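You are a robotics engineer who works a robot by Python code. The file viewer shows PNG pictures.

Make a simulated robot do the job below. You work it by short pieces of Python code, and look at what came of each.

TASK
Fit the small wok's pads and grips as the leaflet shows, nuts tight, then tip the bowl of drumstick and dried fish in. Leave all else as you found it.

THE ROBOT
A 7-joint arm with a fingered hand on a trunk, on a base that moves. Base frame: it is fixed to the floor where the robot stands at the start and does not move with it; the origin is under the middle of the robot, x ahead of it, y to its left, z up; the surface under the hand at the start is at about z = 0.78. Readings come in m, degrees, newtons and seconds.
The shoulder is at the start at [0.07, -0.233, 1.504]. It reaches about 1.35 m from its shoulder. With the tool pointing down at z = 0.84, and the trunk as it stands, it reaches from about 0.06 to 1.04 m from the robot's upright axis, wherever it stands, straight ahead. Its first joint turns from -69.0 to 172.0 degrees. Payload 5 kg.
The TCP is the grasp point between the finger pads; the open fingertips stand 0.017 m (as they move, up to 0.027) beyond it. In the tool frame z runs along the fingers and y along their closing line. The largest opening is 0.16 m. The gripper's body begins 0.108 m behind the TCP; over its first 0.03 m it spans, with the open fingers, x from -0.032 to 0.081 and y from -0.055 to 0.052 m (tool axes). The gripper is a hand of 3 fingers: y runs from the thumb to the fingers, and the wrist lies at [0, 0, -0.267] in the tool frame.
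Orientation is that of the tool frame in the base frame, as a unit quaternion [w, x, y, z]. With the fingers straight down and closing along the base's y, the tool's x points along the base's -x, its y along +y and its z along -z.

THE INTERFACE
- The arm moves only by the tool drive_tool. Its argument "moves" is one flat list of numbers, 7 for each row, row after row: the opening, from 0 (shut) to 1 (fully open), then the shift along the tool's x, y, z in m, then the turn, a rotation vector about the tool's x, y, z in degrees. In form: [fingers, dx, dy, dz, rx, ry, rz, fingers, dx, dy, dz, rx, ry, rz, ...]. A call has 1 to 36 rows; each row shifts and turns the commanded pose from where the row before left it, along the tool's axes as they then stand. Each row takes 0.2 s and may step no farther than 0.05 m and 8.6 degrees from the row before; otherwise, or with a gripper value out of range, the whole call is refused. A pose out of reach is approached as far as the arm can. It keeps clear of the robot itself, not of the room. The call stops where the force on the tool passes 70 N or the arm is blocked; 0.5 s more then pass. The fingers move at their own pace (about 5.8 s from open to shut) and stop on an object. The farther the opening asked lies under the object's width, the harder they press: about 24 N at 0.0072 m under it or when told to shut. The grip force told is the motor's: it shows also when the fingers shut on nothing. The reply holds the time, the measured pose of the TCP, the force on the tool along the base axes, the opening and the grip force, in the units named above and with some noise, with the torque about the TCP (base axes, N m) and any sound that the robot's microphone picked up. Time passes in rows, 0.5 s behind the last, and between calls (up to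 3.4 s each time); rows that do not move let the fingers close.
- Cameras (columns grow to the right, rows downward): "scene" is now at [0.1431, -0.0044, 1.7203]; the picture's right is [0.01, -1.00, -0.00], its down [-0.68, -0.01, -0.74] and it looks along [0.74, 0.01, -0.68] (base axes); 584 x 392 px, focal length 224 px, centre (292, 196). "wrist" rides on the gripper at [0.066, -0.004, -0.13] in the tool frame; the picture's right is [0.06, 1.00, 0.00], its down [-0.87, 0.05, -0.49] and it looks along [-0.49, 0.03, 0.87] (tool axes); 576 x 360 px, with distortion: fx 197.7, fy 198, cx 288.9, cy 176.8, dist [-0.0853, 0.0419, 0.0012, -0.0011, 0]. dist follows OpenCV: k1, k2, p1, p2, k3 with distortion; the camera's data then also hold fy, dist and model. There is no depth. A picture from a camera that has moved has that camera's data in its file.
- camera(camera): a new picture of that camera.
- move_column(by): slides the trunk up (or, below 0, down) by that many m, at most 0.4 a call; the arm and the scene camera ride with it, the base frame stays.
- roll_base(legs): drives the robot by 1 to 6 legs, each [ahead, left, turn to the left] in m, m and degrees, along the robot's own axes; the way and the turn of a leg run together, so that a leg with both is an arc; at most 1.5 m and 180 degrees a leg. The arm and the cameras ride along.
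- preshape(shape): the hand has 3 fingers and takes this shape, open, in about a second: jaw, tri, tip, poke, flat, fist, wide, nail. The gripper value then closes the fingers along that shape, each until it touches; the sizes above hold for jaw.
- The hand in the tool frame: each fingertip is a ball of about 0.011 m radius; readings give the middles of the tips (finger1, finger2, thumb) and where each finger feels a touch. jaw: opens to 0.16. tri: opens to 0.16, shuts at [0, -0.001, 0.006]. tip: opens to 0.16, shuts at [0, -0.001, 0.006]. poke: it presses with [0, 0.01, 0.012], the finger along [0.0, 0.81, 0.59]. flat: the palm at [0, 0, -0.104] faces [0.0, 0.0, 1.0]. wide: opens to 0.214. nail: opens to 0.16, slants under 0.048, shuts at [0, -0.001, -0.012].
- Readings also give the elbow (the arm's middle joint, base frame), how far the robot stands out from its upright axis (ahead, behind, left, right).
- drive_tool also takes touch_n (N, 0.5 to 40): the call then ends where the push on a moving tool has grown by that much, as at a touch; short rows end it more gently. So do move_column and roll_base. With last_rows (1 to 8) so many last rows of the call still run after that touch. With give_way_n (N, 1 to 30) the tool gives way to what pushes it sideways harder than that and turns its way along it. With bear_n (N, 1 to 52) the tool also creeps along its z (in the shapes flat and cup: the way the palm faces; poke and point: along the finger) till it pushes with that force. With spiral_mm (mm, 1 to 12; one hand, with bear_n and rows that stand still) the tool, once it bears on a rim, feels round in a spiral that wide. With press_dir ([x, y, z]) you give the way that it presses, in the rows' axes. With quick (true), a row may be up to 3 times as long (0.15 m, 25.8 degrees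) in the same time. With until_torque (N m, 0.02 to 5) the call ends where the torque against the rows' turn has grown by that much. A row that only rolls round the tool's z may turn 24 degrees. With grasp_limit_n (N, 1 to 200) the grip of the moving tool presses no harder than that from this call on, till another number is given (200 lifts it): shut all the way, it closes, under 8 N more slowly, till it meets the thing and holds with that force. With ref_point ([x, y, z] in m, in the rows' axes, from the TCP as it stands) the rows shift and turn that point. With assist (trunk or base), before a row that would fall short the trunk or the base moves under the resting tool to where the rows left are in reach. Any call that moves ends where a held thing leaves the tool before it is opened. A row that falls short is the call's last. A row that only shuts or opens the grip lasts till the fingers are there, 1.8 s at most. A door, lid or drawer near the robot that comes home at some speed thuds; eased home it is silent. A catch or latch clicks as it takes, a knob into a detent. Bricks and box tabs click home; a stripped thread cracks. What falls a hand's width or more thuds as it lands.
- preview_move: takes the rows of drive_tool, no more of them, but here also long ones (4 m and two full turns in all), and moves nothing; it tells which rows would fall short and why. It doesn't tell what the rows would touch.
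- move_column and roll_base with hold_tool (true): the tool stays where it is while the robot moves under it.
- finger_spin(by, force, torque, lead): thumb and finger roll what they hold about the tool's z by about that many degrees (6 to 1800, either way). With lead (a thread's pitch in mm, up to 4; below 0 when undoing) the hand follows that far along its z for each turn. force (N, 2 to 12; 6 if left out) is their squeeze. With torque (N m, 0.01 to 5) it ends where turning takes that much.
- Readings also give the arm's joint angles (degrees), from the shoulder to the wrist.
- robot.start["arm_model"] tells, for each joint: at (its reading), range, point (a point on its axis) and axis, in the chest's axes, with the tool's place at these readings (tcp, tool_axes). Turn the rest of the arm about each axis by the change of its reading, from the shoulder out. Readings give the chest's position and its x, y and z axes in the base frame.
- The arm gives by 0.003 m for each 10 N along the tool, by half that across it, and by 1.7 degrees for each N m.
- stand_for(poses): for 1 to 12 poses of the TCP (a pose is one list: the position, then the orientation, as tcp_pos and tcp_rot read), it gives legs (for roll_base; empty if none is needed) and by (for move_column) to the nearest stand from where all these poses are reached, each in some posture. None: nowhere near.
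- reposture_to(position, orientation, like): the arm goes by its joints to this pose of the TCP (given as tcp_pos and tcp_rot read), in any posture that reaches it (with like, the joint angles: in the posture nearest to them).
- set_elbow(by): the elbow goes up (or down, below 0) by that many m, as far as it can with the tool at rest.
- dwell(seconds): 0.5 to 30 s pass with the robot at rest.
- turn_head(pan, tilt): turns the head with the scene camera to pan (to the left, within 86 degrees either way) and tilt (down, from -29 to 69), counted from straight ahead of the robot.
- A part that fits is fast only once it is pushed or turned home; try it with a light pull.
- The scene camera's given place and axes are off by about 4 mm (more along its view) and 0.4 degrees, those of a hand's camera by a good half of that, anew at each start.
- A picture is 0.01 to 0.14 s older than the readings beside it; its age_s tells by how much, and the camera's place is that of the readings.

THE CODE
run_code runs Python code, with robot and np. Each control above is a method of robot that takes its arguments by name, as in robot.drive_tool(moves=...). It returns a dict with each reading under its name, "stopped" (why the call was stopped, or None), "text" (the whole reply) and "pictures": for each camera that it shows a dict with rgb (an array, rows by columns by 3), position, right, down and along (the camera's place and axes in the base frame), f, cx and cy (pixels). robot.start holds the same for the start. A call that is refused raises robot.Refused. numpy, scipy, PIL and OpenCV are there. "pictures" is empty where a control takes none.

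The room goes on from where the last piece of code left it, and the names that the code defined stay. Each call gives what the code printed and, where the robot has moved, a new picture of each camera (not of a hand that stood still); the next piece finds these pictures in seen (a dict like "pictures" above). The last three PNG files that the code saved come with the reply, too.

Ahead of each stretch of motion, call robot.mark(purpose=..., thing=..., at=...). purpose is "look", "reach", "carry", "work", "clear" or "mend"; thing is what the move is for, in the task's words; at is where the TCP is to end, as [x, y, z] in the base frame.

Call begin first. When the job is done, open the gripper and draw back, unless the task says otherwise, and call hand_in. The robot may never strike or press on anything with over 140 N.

Request:
begin()

```text
The code runs in /workdir/runs/start0.
t: 0.0
tcp_pos: [0.7899, -0.1303, 0.8893]
tcp_rot: [0.0, 0.0, 1.0, 0.0]
force: [0.0, 0.5, -0.1]
wrist_torque: [0.03, -0.02, 0.0]
width: 0.1597
gripper_force: 0.1
shape: jaw
fingertips: [[0.0146, 0.0905, 0.0069], [-0.0153, 0.0899, 0.007], [0.0003, -0.0921, 0.0042]]
joint angles: [66.3, 28.6, -81.9, 84.0, -84.0, -20.4, 52.8]
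elbow: [0.5389, -0.4692, 1.3033]
trunk travel left (down, up): [-0.894, 0.046]
robot x, y, heading: [0.0002, -0.0004, -0.0]
stands out: [0.894, 0.28, 0.28, 0.564]
chest position: [0.008, -0.0046, 1.5039]
chest axes: [[1.0, 0.0, -0.0051], [0.0, 1.0, 0.0033], [0.0051, -0.0033, 1.0]]
head pan, tilt: [0.8, 42.2]
at 0 s; pictures: scene, wrist
```

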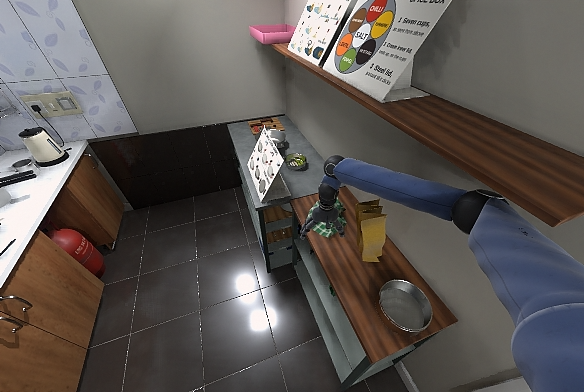

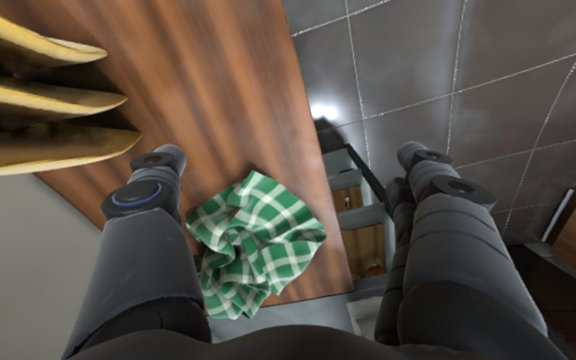

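```python
from PIL import Image
import cv2, json
print(robot.start.keys())
print(robot.start['text'])
print(robot.start['arm_model'])
p=robot.start['pictures']['scene']
print({k:v for k,v in p.items() if k!='rgb'})
def save(p,name,crop=None,s=3):
    im=Image.fromarray(np.asarray(p['rgb']).astype(np.uint8))
    if crop: im=im.crop(crop)
    im=im.resize((int(im.width*s),int(im.height*s)),Image.LANCZOS)
    im.save(name)
save(p,'a.png',s=2.5)
save(p,'b.png',crop=(215,100,345,220),s=8)
```

```text
dict_keys(['stopped', 'text', 't', 'tcp_pos', 'tcp_rot', 'force', 'wrist_torque', 'width', 'gripper_force', 'shape', 'fingertips', 'joint angles', 'elbow', 'trunk travel left (down, up)', 'robot x, y, heading', 'stands out', 'chest position', 'chest axes', 'head pan, tilt', 'pictures', 'arm_model'])
t: 0.0
tcp_pos: [0.7899, -0.1303, 0.8893]
tcp_rot: [0.0, 0.0, 1.0, 0.0]
force: [0.0, 0.5, -0.1]
wrist_torque: [0.03, -0.02, 0.0]
width: 0.1597
gripper_force: 0.1
shape: jaw
fingertips: [[0.0146, 0.0905, 0.0069], [-0.0153, 0.0899, 0.007], [0.0003, -0.0921, 0.0042]]
joint angles: [66.3, 28.6, -81.9, 84.0, -84.0, -20.4, 52.8]
elbow: [0.5389, -0.4692, 1.3033]
trunk travel left (down, up): [-0.894, 0.046]
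robot x, y, heading: [0.0002, -0.0004, -0.0]
stands out: [0.894, 0.28, 0.28, 0.564]
chest position: [0.008, -0.0046, 1.5039]
chest axes: [[1.0, 0.0, -0.0051], [0.0, 1.0, 0.0033], [0.0051, -0.0033, 1.0]]
head pan, tilt: [0.8, 42.2]
{'at': [66.3, 28.63, -81.88, 84.03, -83.97, -20.43, 52.84], 'range': [[-66.0, 170.0], [-23.0, 147.0], [-147.0, 147.0], [2.0, 144.0], [-84.0, 84.0], [-115.0, 115.0], [-172.0, 172.0]], 'point': [[0.0624, -0.1403, 0.0013], [0.0624, -0.2282, 0.0016], [0.1981, -0.3091, -0.0569], [0.5333, -0.4652, -0.1957], [0.8043, -0.1413, -0.2498], [0.779, -0.1219, -0.3385], [0.7795, -0.1222, -0.3935]], 'axis': [[0.0, -1.0, 0.0033], [-0.3974, -0.003, -0.9177], [0.8055, -0.4803, -0.3472], [0.3313, -0.1208, 0.9357], [0.75, -0.568, -0.3389], [0.6041, 0.7969, 0.0013], [0.0093, -0.0055, -0.9999]], 'slides': [False, False, False, False, False, False, False], 'tcp': [0.7814, -0.1234, -0.6052], 'tool_axes': [[-1.0, 0.0, -0.0093], [0.0, 1.0, -0.0055], [0.0093, -0.0055, -0.9999]]}
{'position': array([ 0.1431, -0.0044,  1.7203]), 'right': array([ 0.0148, -0.9999, -0.0034]), 'down': array([-0.6755, -0.0075, -0.7374]), 'along': array([ 0.7372,  0.0132, -0.6755]), 'f': 224.5, 'cx': 292.0, 'cy': 196.0, 'age_s': 0.034}
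at 0 s; pictures: a.png, b.png
```

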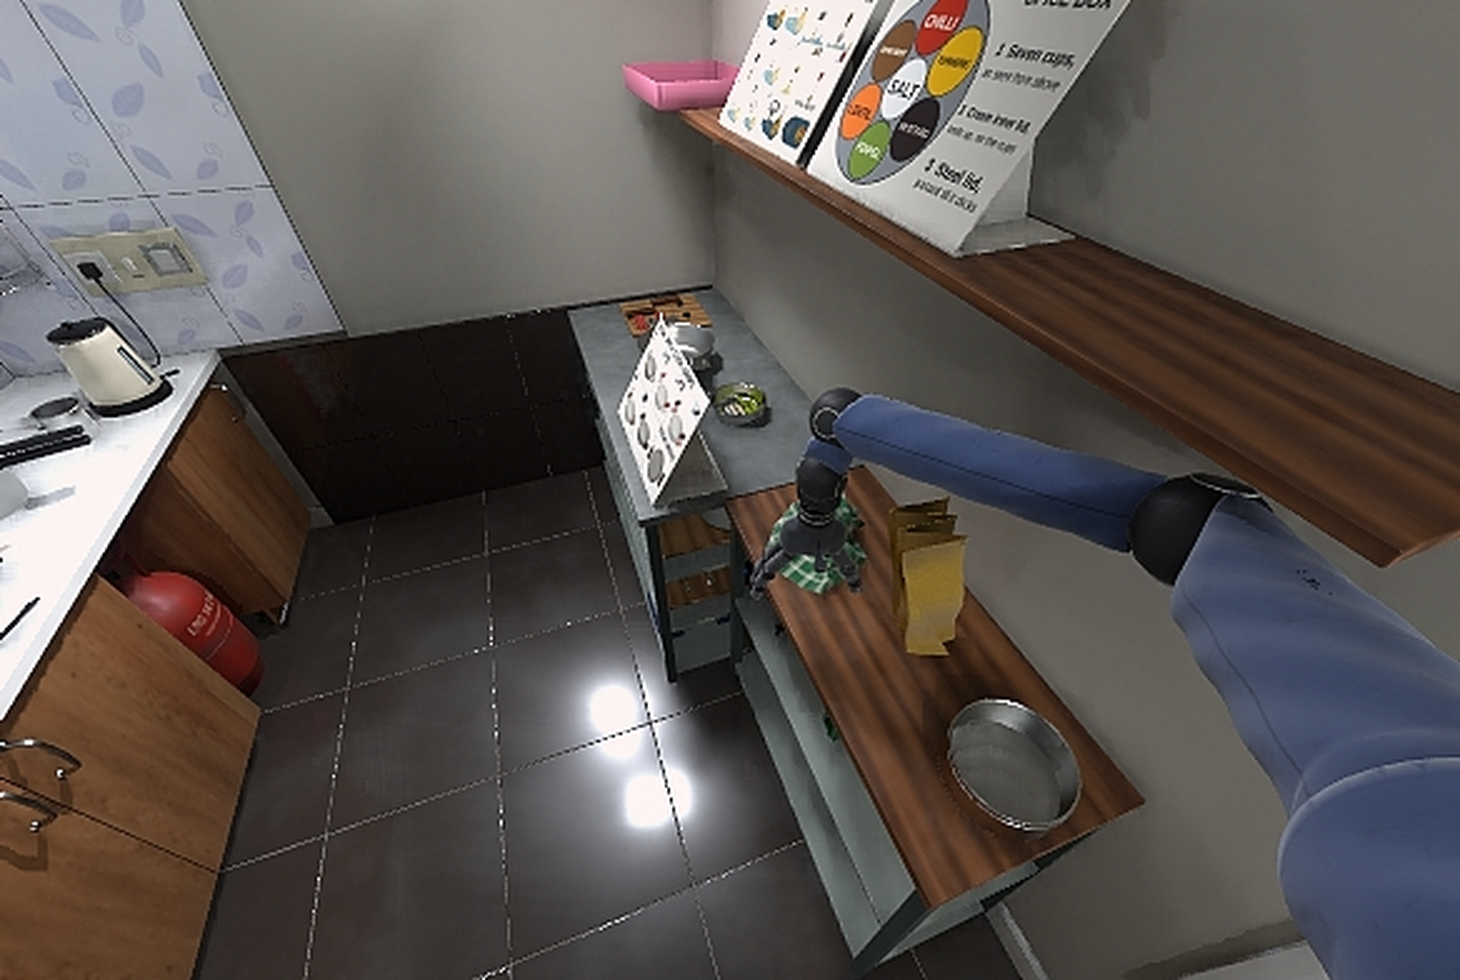

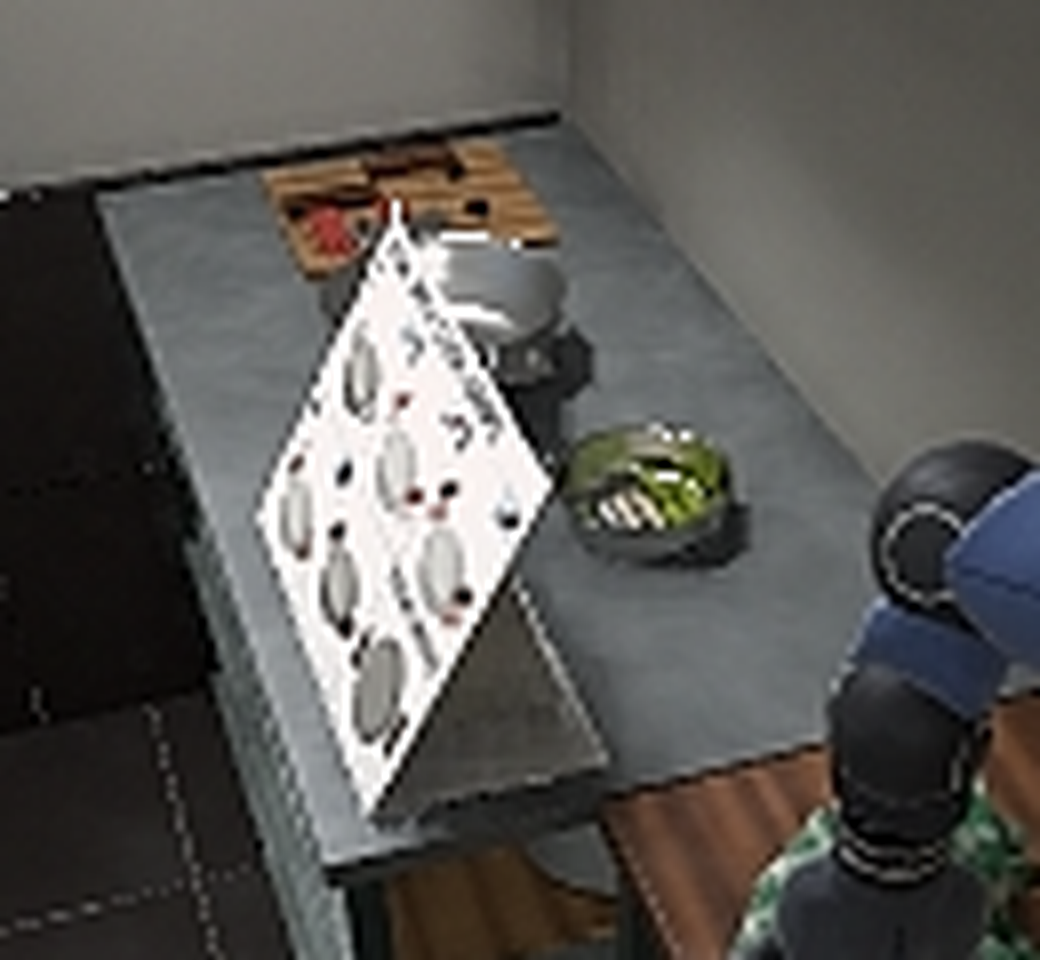

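```python
from scipy.spatial.transform import Rotation as Rot
np.set_printoptions(precision=4,suppress=True,linewidth=150)
def ray(p,u,v):
    if 'dist' in p and p['dist'] is not None:
        K=np.array([[p['f'],0,p['cx']],[0,p.get('fy',p['f']),p['cy']],[0,0,1.]])
        xy=cv2.undistortPointsIter(np.array([[[u,v]]],float),K,np.array(p['dist'],float),None,None,(3,100,1e-9))[0,0]
    else:
        xy=[(u-p['cx'])/p['f'],(v-p['cy'])/p['f']]
    d=np.array(p['along'])+xy[0]*np.array(p['right'])+xy[1]*np.array(p['down'])
    return np.array(p['position']),d/np.linalg.norm(d)
def hit(p,u,v,z):
    o,d=ray(p,u,v); return o+d*(z-o[2])/d[2]
def proj(p,X):
    X=np.atleast_2d(X)-np.array(p['position'])
    c=np.stack([X@np.array(p['right']),X@np.array(p['down']),X@np.array(p['along'])],1)
    K=np.array([[p['f'],0,p['cx']],[0,p.get('fy',p['f']),p['cy']],[0,0,1.]])
    d=np.array(p['dist'],float) if p.get('dist') is not None else np.zeros(5)
    return cv2.projectPoints(c.astype(float),np.zeros(3),np.zeros(3),K,d)[0][:,0]
def tri(obs):
    A=np.zeros((3,3));b=np.zeros(3);L=[]
    for p,u,v in obs:
        o,d=ray(p,u,v);M=np.eye(3)-np.outer(d,d);A+=M;b+=M@o;L.append((M,o))
    X=np.linalg.solve(A,b)
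    return X,[round(float(np.linalg.norm(M@(X-o))),4) for M,o in L]
p0=p
print({k:v for k,v in robot.start['pictures']['wrist'].items() if k!='rgb'})
for n,(u,v,z) in dict(wood_nearleft=(930,905,.78),wood_nearright=(1143,801,.78),wood_farleft=(727,501,.78),wood_farright=(865,466,.78),grey_nl=(640,519,.78),grey_fl=(568,311,.78),grey_fr=(712,290,.78),greyleg=(672,682,0),floorfar1=(335,523,0),floorfar2=(600,466,0),cab1=(285,622,0),cab2=(310,528,0),cab3=(260,712,0.08),cab4=(195,975,0.08),counter1=(218,352,.88),counter2=(0,715,.88),wok=(690,345,.85),bowl=(741,403,.82),board=(665,312,.79),leafl=(653,505,.78),leafr=(618,411,.78)).items():
    print(n,hit(p,u/2.5,v/2.5,z))
```

```text
{'position': array([ 0.7246, -0.1338,  1.02  ]), 'right': array([-0.062 ,  0.9981,  0.0006]), 'down': array([0.8691, 0.0537, 0.4917]), 'along': array([ 0.4908,  0.031 , -0.8708]), 'f': 197.7, 'cx': 288.9, 'cy': 176.8, 'fy': 198.0, 'dist': array([-0.0853,  0.0419,  0.0012, -0.0011,  0.    ]), 'model': 'radial', 'age_s': 0.028}
wood_nearleft [ 0.3301 -0.2727  0.78  ]
wood_nearright [ 0.4666 -0.6333  0.78  ]
wood_farleft [1.1297 0.0207 0.78  ]
wood_farright [ 1.2655 -0.3354  0.78  ]
grey_nl [1.0661 0.2239 0.78  ]
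grey_fl [2.1729 0.6467 0.78  ]
grey_fr [2.3705 0.1048 0.78  ]
greyleg [1.0791 0.207  0.    ]
floorfar1 [1.7928 1.7159 0.    ]
floorfar2 [ 2.183   0.6512 -0.    ]
cab1 [1.2949 1.6305 0.    ]
cab2 [1.7623 1.8065 0.    ]
cab3 [0.9215 1.4373 0.08  ]
cab4 [0.3177 1.1979 0.08  ]
counter1 [1.6656 1.5821 0.88  ]
counter2 [0.5318 1.135  0.88  ]
wok [1.7781 0.1507 0.85  ]
bowl [ 1.494  -0.0128  0.82  ]
board [2.1455 0.2726 0.79  ]
leafl [1.1137 0.1989 0.78  ]
leafr [1.5087 0.3476 0.78  ]
at 0 s; pictures: none, as the robot has not moved
```

```python
A0=np.radians(20.5)
U=np.array([np.cos(A0),np.sin(A0),0]);N=np.array([-np.sin(A0),np.cos(A0),0]);Z=np.array([0,0,1.])
def room(X): X=np.array(X); return np.array([X@U,X@N,X[2]])
def base(u,n,z): return u*U+n*N+z*Z
def hitn(p,u,v,n):
    o,d=ray(p,u,v); return o+d*(n-o@N)/(d@N)
for q in [(1030,215),(1460,392)]: print('shelf wall',room(hitn(p,q[0]/2.5,q[1]/2.5,-0.76)))
for z in (1.35,1.4):
  for q in [(680,112),(960,280),(1385,560),(1460,532)]: print('shelf front',z,room(hit(p,q[0]/2.5,q[1]/2.5,z)))
def hitu(p,u,v,uu):
    o,d=ray(p,u,v); return o+d*(uu-o@U)/(d@U)
print('leaf top',room(hitu(p,710/2.5,401/2.5,1.113)),room(hitu(p,661/2.5,313/2.5,1.535)))
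AM=robot.start['arm_model']
def fk(q,r):
    R=np.eye(3);t=np.zeros(3);pts=[]
    for i in range(7):
        a=np.array(AM['axis'][i]);a/=np.linalg.norm(a);pt=np.array(AM['point'][i])
        pts.append(R@pt+t)
        Ri=Rot.from_rotvec(a*np.radians(q[i]-AM['at'][i])).as_matrix()
        t=t+R@(pt-Ri@pt);R=R@Ri
    C=np.array(r['chest axes']).T;c=np.array(r['chest position'])
    return c+C@(R@np.array(AM['tcp'])+t),C@R@np.array(AM['tool_axes']).T,[c+C@x for x in pts]
print(fk(robot.start['joint angles'],robot.start))
print([m for m in dir(robot) if not m.startswith('_')])
```

```text
shelf wall [ 0.8096 -0.76    1.4615]
shelf wall [ 0.3047 -0.76    1.4628]
shelf front 1.35 [ 2.5236 -0.7106  1.35  ]
shelf front 1.35 [ 0.8667 -0.7169  1.35  ]
shelf front 1.35 [ 0.2397 -0.6861  1.35  ]
shelf front 1.35 [ 0.2384 -0.7864  1.35  ]
shelf front 1.4 [ 2.2007 -0.622   1.4   ]
shelf front 1.4 [ 0.7676 -0.6275  1.4   ]
shelf front 1.4 [ 0.2253 -0.6007  1.4   ]
shelf front 1.4 [ 0.2241 -0.6876  1.4   ]
leaf top [ 1.113  -0.356   1.0425] [ 1.535  -0.3573  1.0578]
(array([ 0.7861, -0.1259,  0.8941]), array([[-1.0001, -0.001 ,  0.0033],
       [-0.001 ,  1.    , -0.0025],
       [-0.0033, -0.0025, -1.    ]]), [array([ 0.0704, -0.1449,  1.5044]), array([ 0.0704, -0.2328,  1.5044]), array([ 0.2058, -0.3134,  1.445 ]), array([ 0.5404, -0.4689,  1.3039]), array([ 0.8111, -0.1448,  1.2493]), array([ 0.7853, -0.1252,  1.1608]), array([ 0.7854, -0.1253,  1.1058])])
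['Refused', 'start']
at 0 s; pictures: none, as the robot has not moved
```

```python
from scipy.spatial.transform import Slerp
S={'r':robot.start}
def q2R(q): return Rot.from_quat([q[1],q[2],q[3],q[0]]).as_matrix()
def R2q(R): q=Rot.from_matrix(R).as_quat(); return [float(q[3]),float(q[0]),float(q[1]),float(q[2])]
def pose(): r=S['r']; return np.array(r['tcp_pos']),q2R(r['tcp_rot'])
S['g']=1.0
def show(r,full=False):
    S['r']=r
    if full: print(r['text']); return r
    skip=('fingertips','chest','trunk','stands','head','elbow')
    print(' | '.join(l for l in r['text'].split('\n') if not l.startswith(skip)))
    print('room tcp',room(r['tcp_pos']),'elbow',room(r['elbow']),'stopped',r['stopped'])
    return r
def rows_for(wps,step=0.04,ang=7.5,start=None,g0=None):
    # wps: list of (pos,R,g[,step])
    P,R=start if start is not None else pose()
    g=S['g'] if g0 is None else g0
    rows=[]
    for w in wps:
        P1=P if w[0] is None else np.array(w[0]);R1=R if w[1] is None else w[1];g1=g if w[2] is None else w[2]
        st=w[3] if len(w)>3 else step
        rv=Rot.from_matrix(R.T@R1).as_rotvec()
        n=max(1,int(np.ceil(np.linalg.norm(P1-P)/st-1e-6)),int(np.ceil(np.degrees(np.linalg.norm(rv))/ang-1e-6)))
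        for i in range(n):
            Ri=R@Rot.from_rotvec(rv*i/n).as_matrix()
            rows.append([g1,*(Ri.T@(P1-P)/n),*np.degrees(rv/n)])
        P,R,g=P1,R1,g1
    return rows
def flat(rows): return [float(x) for r in rows for x in r]
def go(wps,step=0.04,ang=7.5,hold=0,**kw):
    rows=rows_for(wps,step,ang)
    rows+= [[rows[-1][0],0,0,0,0,0,0]]*hold
    assert len(rows)<=36,len(rows)
    r=robot.drive_tool(moves=flat(rows),**kw);S['g']=rows[-1][0]
    return show(r)
def prev(wps,step=0.04,ang=7.5):
    rows=rows_for(wps,step,ang);print(len(rows),'rows');r=robot.preview_move(moves=flat(rows));print(r['text']);return r
def Rx(a): return Rot.from_euler('x',a,degrees=True).as_matrix()
def Ry(a): return Rot.from_euler('y',a,degrees=True).as_matrix()
def Rz(a): return Rot.from_euler('z',a,degrees=True).as_matrix()
RD=np.diag([-1.,1,-1])
prev([([0.68,-0.14,1.0],Ry(-12)@RD,None),([0.49,-0.18,1.03],Ry(-42)@RD,None)])
```

```text
9 rows
would fall short: row 8, 9 (row 8: joint 4, 5 at its end (1 is at the shoulder); short by 0.005 m and 1.0 degrees; the last pose is in reach with the trunk moved by -0.6 m; with assist the robot looks for a place from which the rows are in reach)
fingertips at the last pose, as now bent (base frame): [[0.483, -0.088, 1.016], [0.505, -0.088, 1.036], [0.493, -0.27, 1.028]]
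at 0 s; pictures: scene, wrist
```

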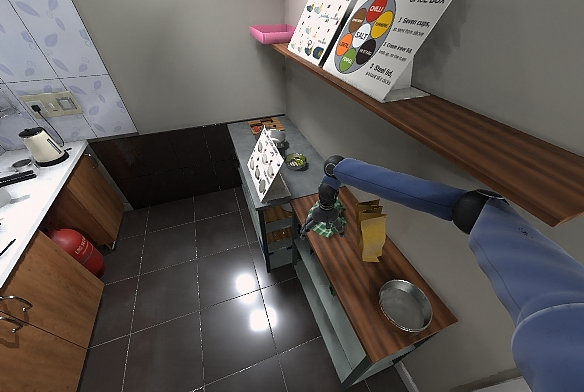

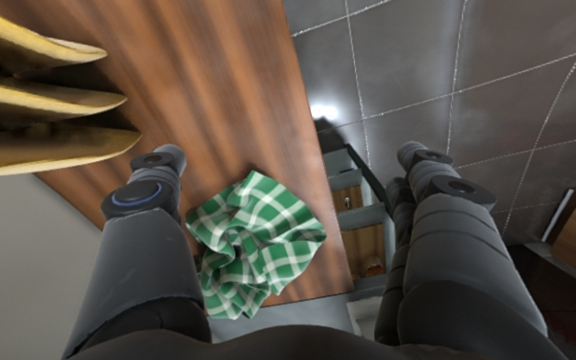

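```python
robot.mark(purpose="look",thing="leaflet",at=[float(x) for x in base(1.32,-0.14,1.03)])
r=show(robot.roll_base(legs=[[0.03,0.42,0]]),True)
bx,by,bh=r['robot x, y, heading']
prev([(np.array([bx,by,0])+Rz(bh)@[0.58,-0.16,1.03],Rz(bh)@Ry(-42)@RD,None)])
```

```text
t: 3.0
tcp_pos: [0.8204, 0.2957, 0.8891]
tcp_rot: [-0.001, -0.002, 1.0, 0.002]
force: [-0.5, 0.1, 0.5]
wrist_torque: [-0.01, 0.0, 0.0]
width: 0.1598
gripper_force: 0.1
shape: jaw
fingertips: [[0.0145, 0.0897, 0.0064], [-0.0151, 0.0901, 0.0062], [0.0003, -0.0921, 0.0042]]
joint angles: [66.3, 28.6, -81.9, 84.0, -84.0, -20.4, 52.8]
elbow: [0.5721, -0.0457, 1.3016]
trunk travel left (down, up): [-0.894, 0.046]
robot x, y, heading: [0.0275, 0.4242, 0.0]
stands out: [0.895, 0.28, 0.28, 0.563]
chest position: [0.036, 0.4172, 1.5033]
chest axes: [[1.0, 0.0033, -0.0051], [-0.0033, 1.0, 0.0028], [0.0051, -0.0028, 1.0]]
head pan, tilt: [0.8, 42.2]
7 rows
every row is in reach
fingertips at the last pose, as now bent (base frame): [[0.599, 0.356, 1.017], [0.621, 0.356, 1.037], [0.609, 0.174, 1.028]]
at 3 s; pictures: scene, wrist
```

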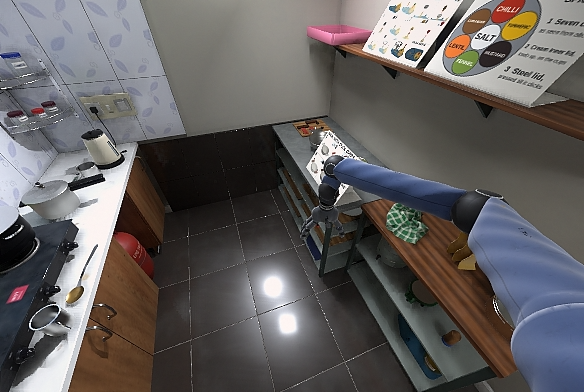

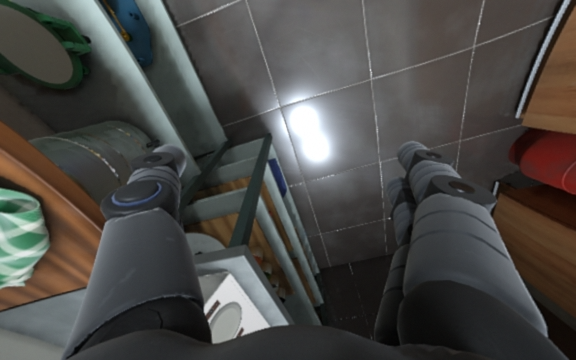

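```python
p1=seen['scene']
save(p1,'a.png',s=2.5)
save(p1,'b.png',crop=(255,100,385,230),s=8)
```

```text
at 3 s; pictures: a.png, b.png
```

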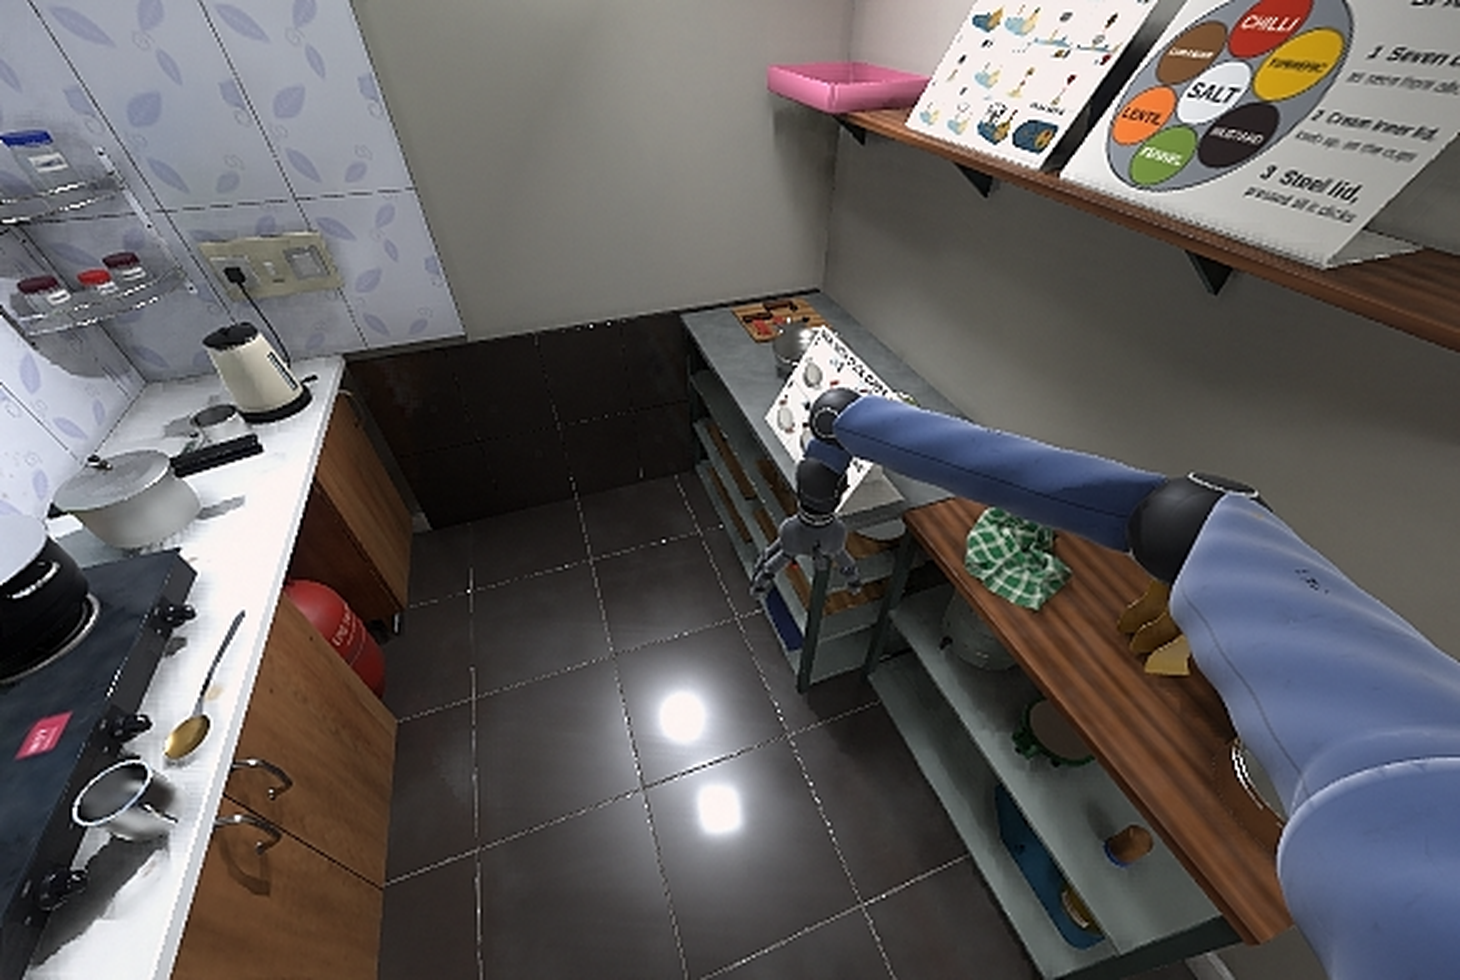

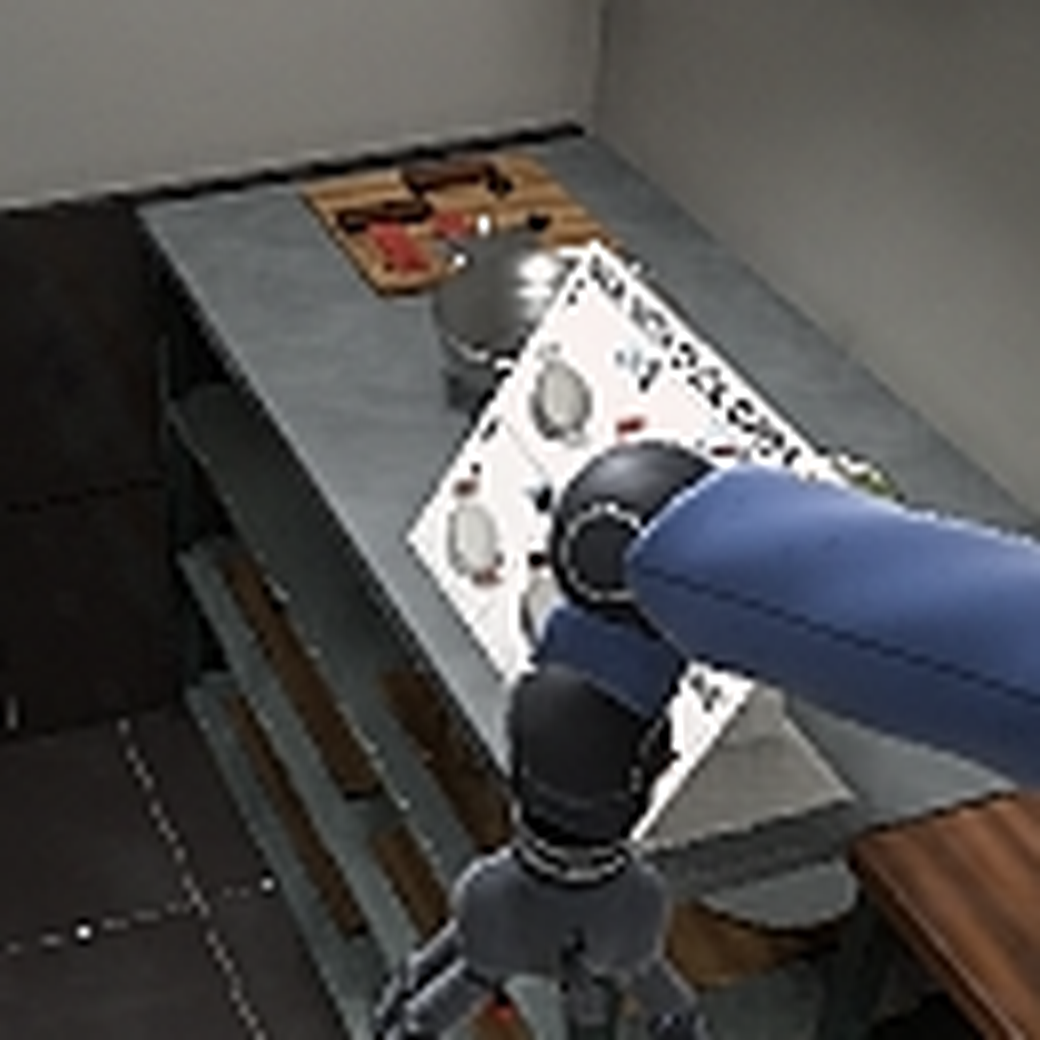

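```python
for n,(a,b) in dict(counter=((218,352),(343,356)),grey_fl=((568,311),(680,315)),grey_fr=((712,290),(820,292)),leaf_bl=((618,411),(765,419)),leaf_tl=((661,313),(823.5,325)),leaf_br=((653,505),(835,513)),wood=((727,501),(902,512)),leg=((672,682),(803,693)),spice=((955,257),(1326,267)),handle=((62,775),(273,792))).items():
    X,e=tri([(p0,a[0]/2.5,a[1]/2.5),(p1,b[0]/2.5,b[1]/2.5)]);print(n,room(X),e)
for q in [(343,356),(235,750),(165,975)]: print(room(hit(p1,q[0]/2.5,q[1]/2.5,0.86)))
for q in [(1216,295),(985,196),(863,145)]: print(room(hitn(p1,q[0]/2.5,q[1]/2.5,-0.75)))
```

```text
counter [2.2688 0.9728 0.8147] [0.0003, 0.0003]
grey_fl [ 2.2601 -0.155   0.7801] [0.0006, 0.0006]
grey_fr [ 2.24   -0.7266  0.7905] [0.0027, 0.0027]
leaf_bl [ 1.525  -0.2013  0.7846] [0.0018, 0.0018]
leaf_tl [ 1.5211 -0.3532  1.0558] [0.0079, 0.0079]
leaf_br [ 1.0974 -0.2019  0.7987] [0.0029, 0.0029]
wood [ 1.0854 -0.3831  0.7583] [0.0011, 0.0011]
leg [ 1.0731 -0.1823  0.0161] [0.0011, 0.0011]
spice [ 0.7015 -0.5503  1.4649] [0.0005, 0.0005]
handle [0.9635 1.0108 0.5969] [0.0009, 0.0009]
[2.1714 0.9409 0.86  ]
[0.8977 0.9198 0.86  ]
[0.6246 0.9244 0.86  ]
[ 0.9054 -0.75    1.3194]
[ 1.5091 -0.75    1.3227]
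[ 2.106  -0.75    1.3225]
at 3 s; pictures: none, as the robot has not moved
```

```python
def legs_to(targets):
    x,y,h=S['r']['robot x, y, heading'];L=[]
    for (u,n,th) in targets:
        T=base(u,n,0);h1=th+20.5;d=h1-h
        v=Rz(h+d/2).T@(T-[x,y,0])/np.sinc(np.radians(d/2)/np.pi)
        L.append([float(v[0]),float(v[1]),float(d)]);x,y,h=T[0],T[1],h1
    return L
go([(np.array([bx,by,0])+Rz(bh)@[0.57,-0.16,1.03],Rz(bh)@Ry(-42)@RD,None)])
L=legs_to([(0.6,0.40,-43),(1.05,0.41,-66),(1.48,0.42,-90)]);print(L)
r=show(robot.roll_base(legs=L),True)
```

```text
t: 5.8 | tcp_pos: [0.5972, 0.2626, 1.0302] | tcp_rot: [0.359, 0.002, 0.933, 0.003] | force: [-0.3, 0.5, 0.6] | wrist_torque: [0.0, -0.03, -0.01] | width: 0.1598 | gripper_force: 0.0 | shape: jaw | joint angles: [100.1, 11.2, -143.6, 142.2, -84.3, -65.2, 144.5] | joints allow a turn about the tool's z of: [30.0, -310.0] | robot x, y, heading: [0.0274, 0.424, 0.0]
room tcp [0.6513 0.0368 1.0302] elbow [ 0.6468 -0.1308  1.5706] stopped None
[[0.3578655906918534, 0.2361855032651554, -22.5], [0.25488308633211304, 0.3746695853406733, -23.0], [0.08020563514304412, 0.42578862827651237, -24.0]]
t: 13.9
tcp_pos: [1.3059, 0.3335, 1.0291]
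tcp_rot: [0.295, 0.526, 0.771, -0.202]
force: [0.4, -0.5, -0.4]
wrist_torque: [0.0, 0.02, -0.02]
width: 0.1598
gripper_force: 0.1
shape: jaw
fingertips: [[0.0145, 0.0897, 0.0064], [-0.0151, 0.0901, 0.0062], [0.0003, -0.0921, 0.0042]]
joint angles: [100.1, 10.6, -143.6, 142.1, -84.7, -64.6, 144.9]
elbow: [1.1822, 0.2252, 1.5714]
trunk travel left (down, up): [-0.894, 0.046]
robot x, y, heading: [1.2502, 0.9232, -68.6]
stands out: [0.717, 0.28, 0.28, 0.414]
chest position: [1.2492, 0.9145, 1.5041]
chest axes: [[0.3652, -0.9309, -0.0043], [0.9309, 0.3652, 0.002], [-0.0003, -0.0048, 1.0]]
head pan, tilt: [0.8, 42.2]
at 14 s; pictures: scene, wrist
```

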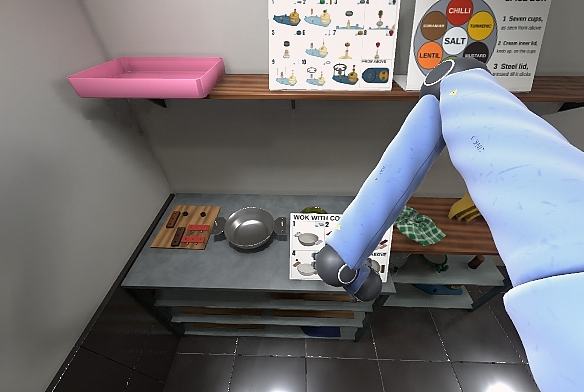

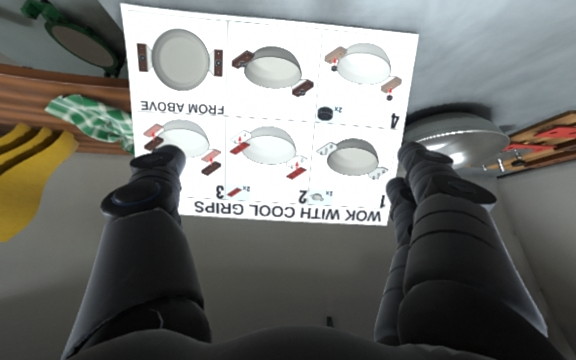

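```python
def cam(name,k=4):
    ps=[robot.camera(camera=name) for i in range(k)]
    ps=[x['pictures'][name] for x in ps]
    p=dict(ps[-1]);p['rgb']=np.mean([x['rgb'].astype(float) for x in ps],0).round()
    for key in ('position','right','down','along'): p[key]=np.mean([x[key] for x in ps],0)
    return p
w2=cam('wrist',6);p2=cam('scene',4)
im=Image.fromarray(w2['rgb'].astype(np.uint8)).crop((110,0,430,232)).rotate(180);im.resize((1600,1160),Image.LANCZOS).save('a.png')
save(p2,'b.png',crop=(140,185,340,285),s=7)
```

```text
at 14 s; pictures: a.png, b.png
```

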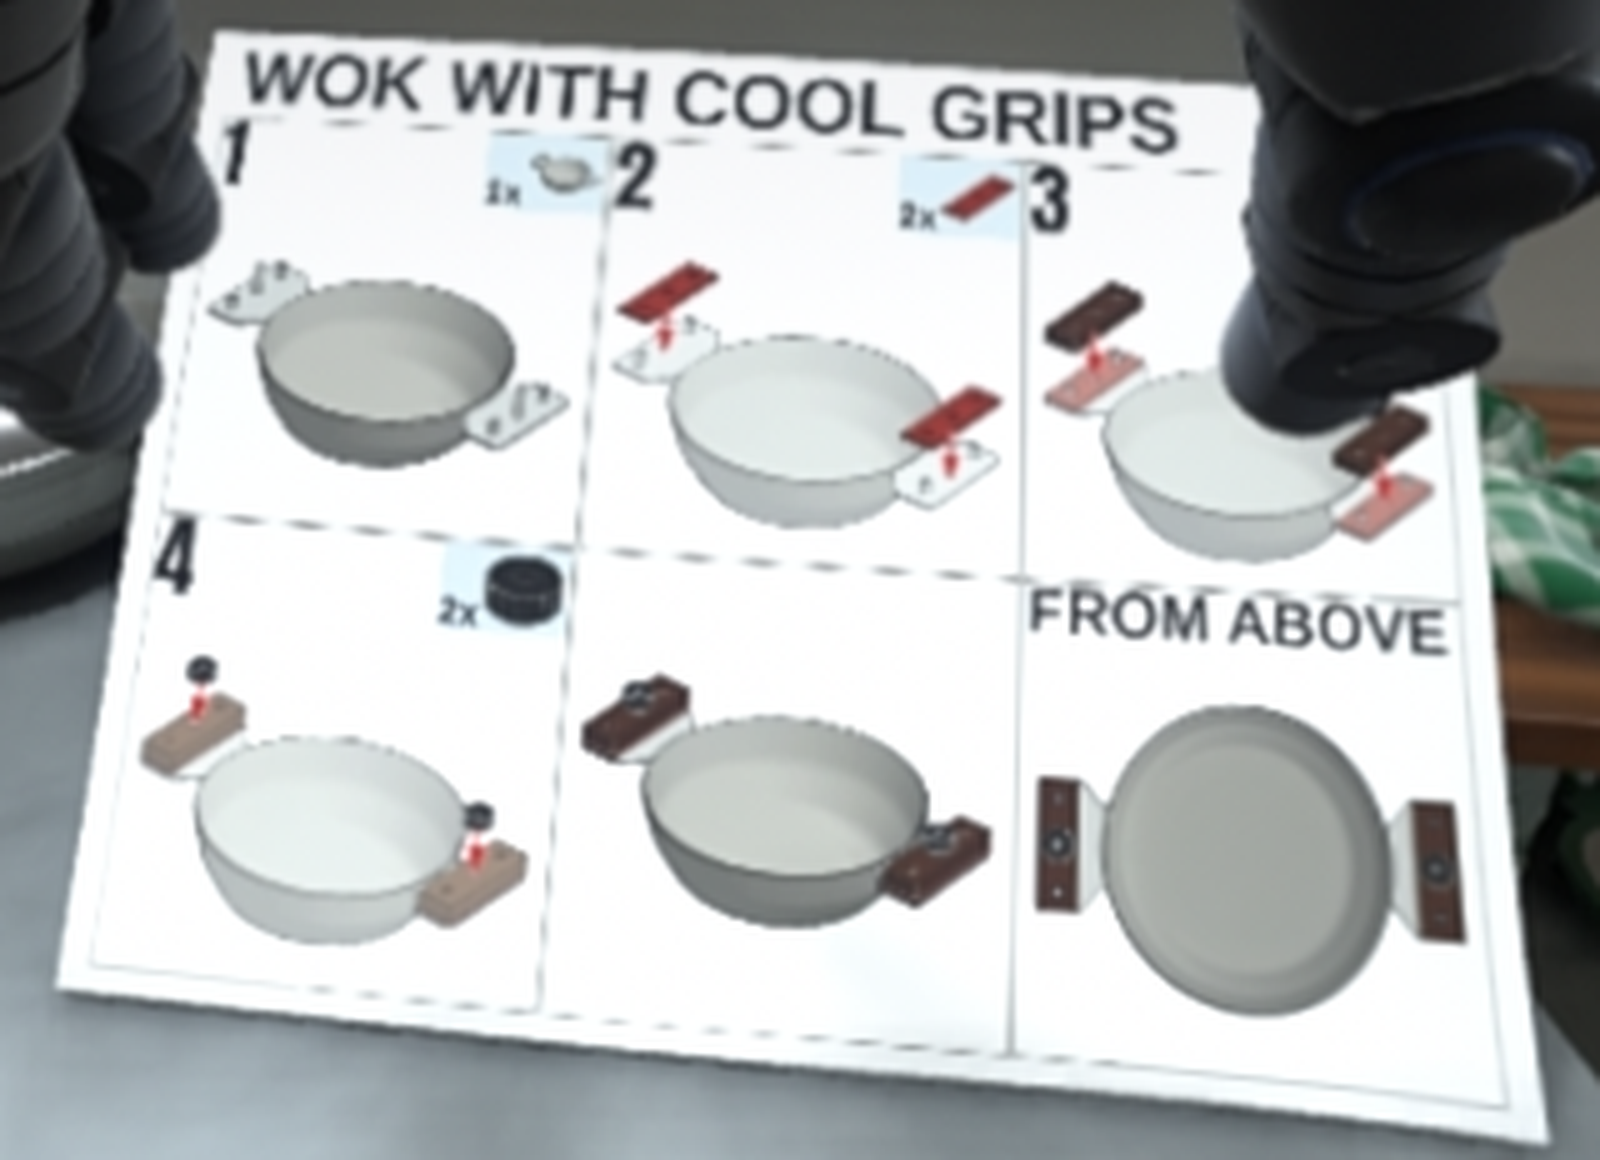

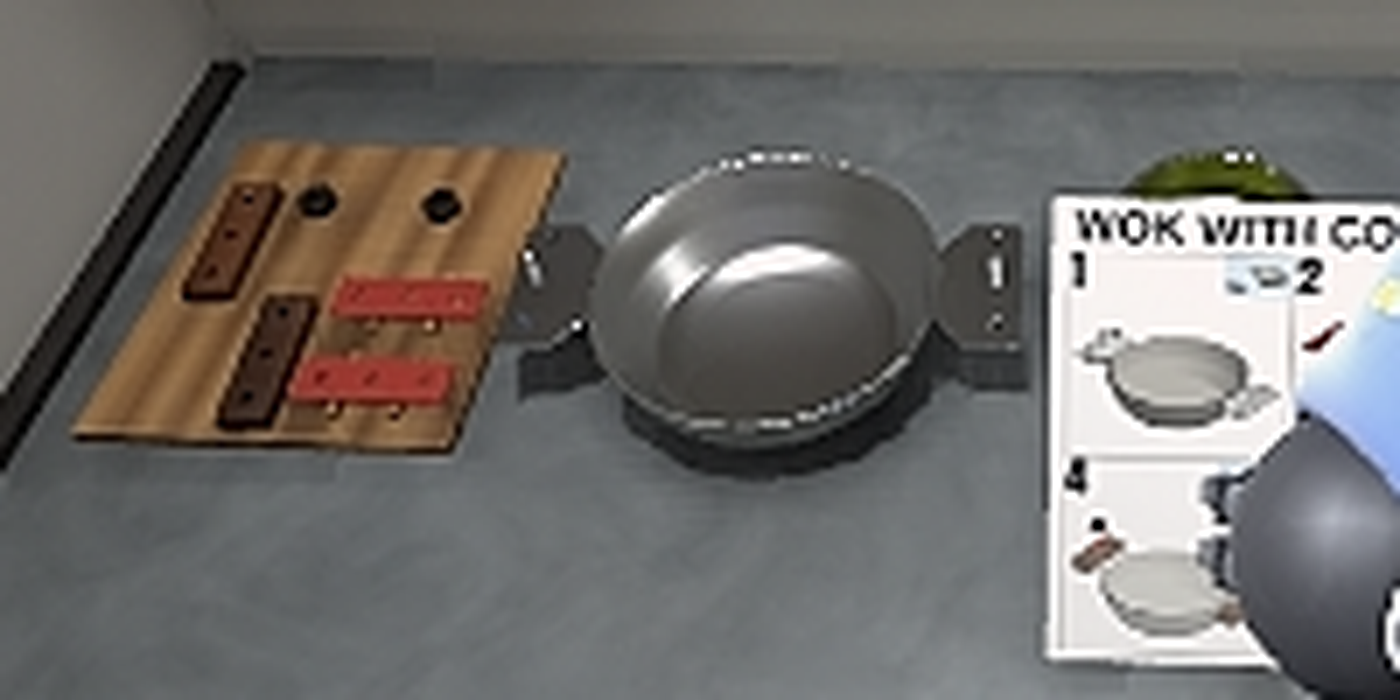

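```python
def cp(x,y,crop,s): return (crop[0]+(x+0.5)/s-0.5,crop[1]+(y+0.5)/s-0.5)
c=(140,185)
for n,(x,y,z) in dict(earL=(535,285,.84),earR=(996,285,.84),wok=(765,292,.84),padA=(408,297,.80),padA1=(335,297,.80),padA2=(485,297,.80),padB=(368,379,.80),gripA=(232,235,.805),gripB=(265,355,.805),nut1=(317,200,.8),nut2=(441,203,.8),bowlfar=(1220,152,.83),boardNL=(72,435,.79),boardFR=(567,152,.79)).items():
    print(n,room(hit(p2,*cp(x,y,c,7),z)))
for q in [(122,286),(175,193),(385,289)]: print(room(hit(p2,*q,.78)))
print('basket',[ (room(X),e) for X,e in [tri([(p2,67,76),(p1,768/2.5,67/2.5),(p0,623/2.5,65/2.5)]),tri([(p2,203,76),(p1,835/2.5,84/2.5),(p0,660/2.5,83/2.5)])]])
from scipy.optimize import least_squares
RNG=np.array(AM['range'])
def chest_at(u,n,th,z):
    C=Rz(th+20.5);return {'chest position':base(u,n,z)+C@[0.008,-0.0046,0],'chest axes':C.T}
def ik_family(P,R,ch,q0,j3s=range(-145,60,15)):
    out=[]
    for j3 in j3s:
      best=None
      for qq in ([q0]+([out[-1][0]] if out else [])):
        def f(x):
            q=np.insert(x,2,j3);Pq,Rq,_=fk(q,ch)
            return np.r_[(Pq-P)*10,Rot.from_matrix(R.T@Rq).as_rotvec()]
        lo=np.delete(RNG[:,0],2);hi=np.delete(RNG[:,1],2)
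        s=least_squares(f,np.clip(np.delete(qq,2),lo+1,hi-1),bounds=(lo,hi),x_scale=30,max_nfev=60)
        if s.cost<1e-5: best=np.insert(s.x,2,j3);break
      if best is not None: out.append((best,[room(x) for x in fk(best,ch)[2]]))
    return out
def RT(yaw=0,tilt=0): return Rz(20.5-90+yaw)@Ry(-tilt)@RD
for zc in (1.5,1.25):
  ch=chest_at(1.85,0.25,-90,zc)
  for P,yaw in [((2.0,-0.42,0.8),0),((1.6,-0.47,0.85),0)]:
    print(zc,P,yaw)
    for q,pts in ik_family(base(*P),RT(yaw),ch,robot.start['joint angles']): print('  ',q.round(0),pts[3],pts[4])
```

```text
earL [ 1.9039 -0.4461  0.84  ]
earR [ 1.5691 -0.4558  0.84  ]
wok [ 1.7356 -0.4444  0.84  ]
padA [ 2.0151 -0.4648  0.8   ]
padA1 [ 2.0702 -0.4632  0.8   ]
padA2 [ 1.957  -0.4665  0.8   ]
padB [ 2.0181 -0.3889  0.8   ]
gripA [ 2.1708 -0.5184  0.805 ]
gripB [ 2.0976 -0.4041  0.805 ]
nut1 [ 2.1222 -0.5618  0.8   ]
nut2 [ 2.0217 -0.5614  0.8   ]
bowlfar [ 1.3999 -0.6069  0.83  ]
boardNL [ 2.215  -0.3422  0.79  ]
boardFR [ 1.941  -0.6313  0.79  ]
[ 2.2427 -0.1467  0.78  ]
[ 2.2646 -0.7502  0.78  ]
[ 1.1119 -0.1672  0.78  ]
basket [(array([ 2.2124, -0.4577,  1.5244]), [0.0019, 0.0026, 0.001]), (array([ 1.7886, -0.4607,  1.5271]), [0.001, 0.0017, 0.0014])]
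1.5 (2.0, -0.42, 0.8) 0
   [  93.  -11. -145.   86.  -34.    7.   99.] [ 1.7494 -0.3675  1.5033] [ 1.9982 -0.4088  1.1603]
   [  85.   -3. -130.   84.  -50.   -0.   88.] [ 1.6769 -0.3761  1.4347] [ 2.     -0.4207  1.161 ]
   [  76.    2. -115.   82.  -63.  -10.   80.] [ 1.6269 -0.3644  1.3574] [ 1.9973 -0.4353  1.1597]
   [  67.    5. -100.   80.  -74.  -20.   73.] [ 1.5997 -0.3378  1.2805] [ 1.9908 -0.4505  1.1554]
   [ 58.   6. -85.  77. -83. -31.  68.] [ 1.5939 -0.3006  1.2089] [ 1.9819 -0.4649  1.1477]
   [  13.  -12.  -25.   87.  -19. -105.  -44.] [1.7477 0.0205 0.9777] [ 1.9348 -0.3563  1.0429]
   [  14.  -20.  -10.   82.  -59. -109.  -17.] [1.8148 0.0182 0.9998] [ 1.9149 -0.3941  1.0356]
1.5 (1.6, -0.47, 0.85) 0
   [  98.   28. -145.   98.  -38.    1.   67.] [ 1.3753 -0.327   1.5433] [ 1.6006 -0.4686  1.211 ]
   [  90.   35. -130.   97.  -50.   -4.   61.] [ 1.3216 -0.299   1.4834] [ 1.5969 -0.4755  1.2108]
   [  82.   39. -115.   96.  -60.   -9.   56.] [ 1.2893 -0.2711  1.4226] [ 1.5917 -0.4823  1.2098]
   [  72.   41. -100.   95.  -69.  -15.   52.] [ 1.2733 -0.244   1.3631] [ 1.5854 -0.4886  1.208 ]
   [ 63.  42. -85.  93. -77. -20.  48.] [ 1.2705 -0.2178  1.3049] [ 1.5783 -0.4945  1.2051]
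   [  12.   -2.    5.  100.   -8. -112.  -87.] [1.6333 0.0239 0.9609] [ 1.5954 -0.3826  1.0818]
   [  15.  -12.   20.   98.  -41. -115.  -69.] [ 1.7155 -0.0028  0.9782] [ 1.5691 -0.39    1.0776]
1.25 (2.0, -0.42, 0.8) 0
   [ 121.  -13. -145.  102.  -25.   20.  111.] [ 1.7651 -0.3     1.5064] [ 1.9887 -0.3906  1.1555]
   [ 111.   -3. -130.  101.  -46.   14.  101.] [ 1.674  -0.3501  1.4333] [ 1.9955 -0.3973  1.1581]
   [ 100.    4. -115.   99.  -64.    7.   94.] [ 1.6137 -0.3766  1.3382] [ 1.9992 -0.4089  1.1603]
   [  89.    7. -100.   97.  -80.   -2.   89.] [ 1.583  -0.3821  1.2368] [ 1.9999 -0.4233  1.1609]
1.25 (1.6, -0.47, 0.85) 0
   [ 121.   31. -145.  111.  -47.   13.   72.] [ 1.3463 -0.2557  1.4839] [ 1.6067 -0.4498  1.2085]
   [ 113.   38. -130.  110.  -60.    9.   67.] [ 1.2914 -0.251   1.4106] [ 1.6056 -0.4566  1.2098]
   [ 103.   43. -115.  109.  -72.    4.   64.] [ 1.26   -0.2465  1.3393] [ 1.6032 -0.4634  1.2107]
   [  93.   45. -100.  108.  -82.    0.   62.] [ 1.2452 -0.2424  1.271 ] [ 1.6   -0.47   1.211]
at 14 s; pictures: none, as the robot has not moved
```

```python
def mark(purpose,thing,at): robot.mark(purpose=purpose,thing=thing,at=[float(x) for x in at])
mark("reach","pad",base(1.75,-0.42,1.0))
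L=legs_to([(1.85,0.30,-90)]);print(L)
r=show(robot.roll_base(legs=L))
p3=cam('scene',3);save(p3,'a.png',s=2.5)
prev([(base(1.74,-0.44,0.97),RT(0),None)])
```

```text
[[0.1296972424051596, 0.3546569403100028, -0.9000000000000057]]
t: 16.2 | tcp_pos: [1.6816, 0.3384, 1.029] | tcp_rot: [0.292, 0.534, 0.766, -0.206] | force: [-0.1, -0.4, -0.6] | wrist_torque: [0.01, 0.01, 0.0] | width: 0.1598 | gripper_force: 0.0 | shape: jaw | joint angles: [100.1, 10.7, -143.8, 142.3, -84.9, -64.8, 145.3] | robot x, y, heading: [1.6329, 0.9308, -69.5]
room tcp [ 1.6936 -0.2719  1.029 ] elbow [ 1.5395 -0.3258  1.5705] stopped None
6 rows
every row is in reach
fingertips at the last pose, as now bent (base frame): [[1.862, 0.246, 0.967], [1.873, 0.218, 0.967], [1.697, 0.168, 0.968]]
at 16 s; pictures: scene, wrist, a.png
```

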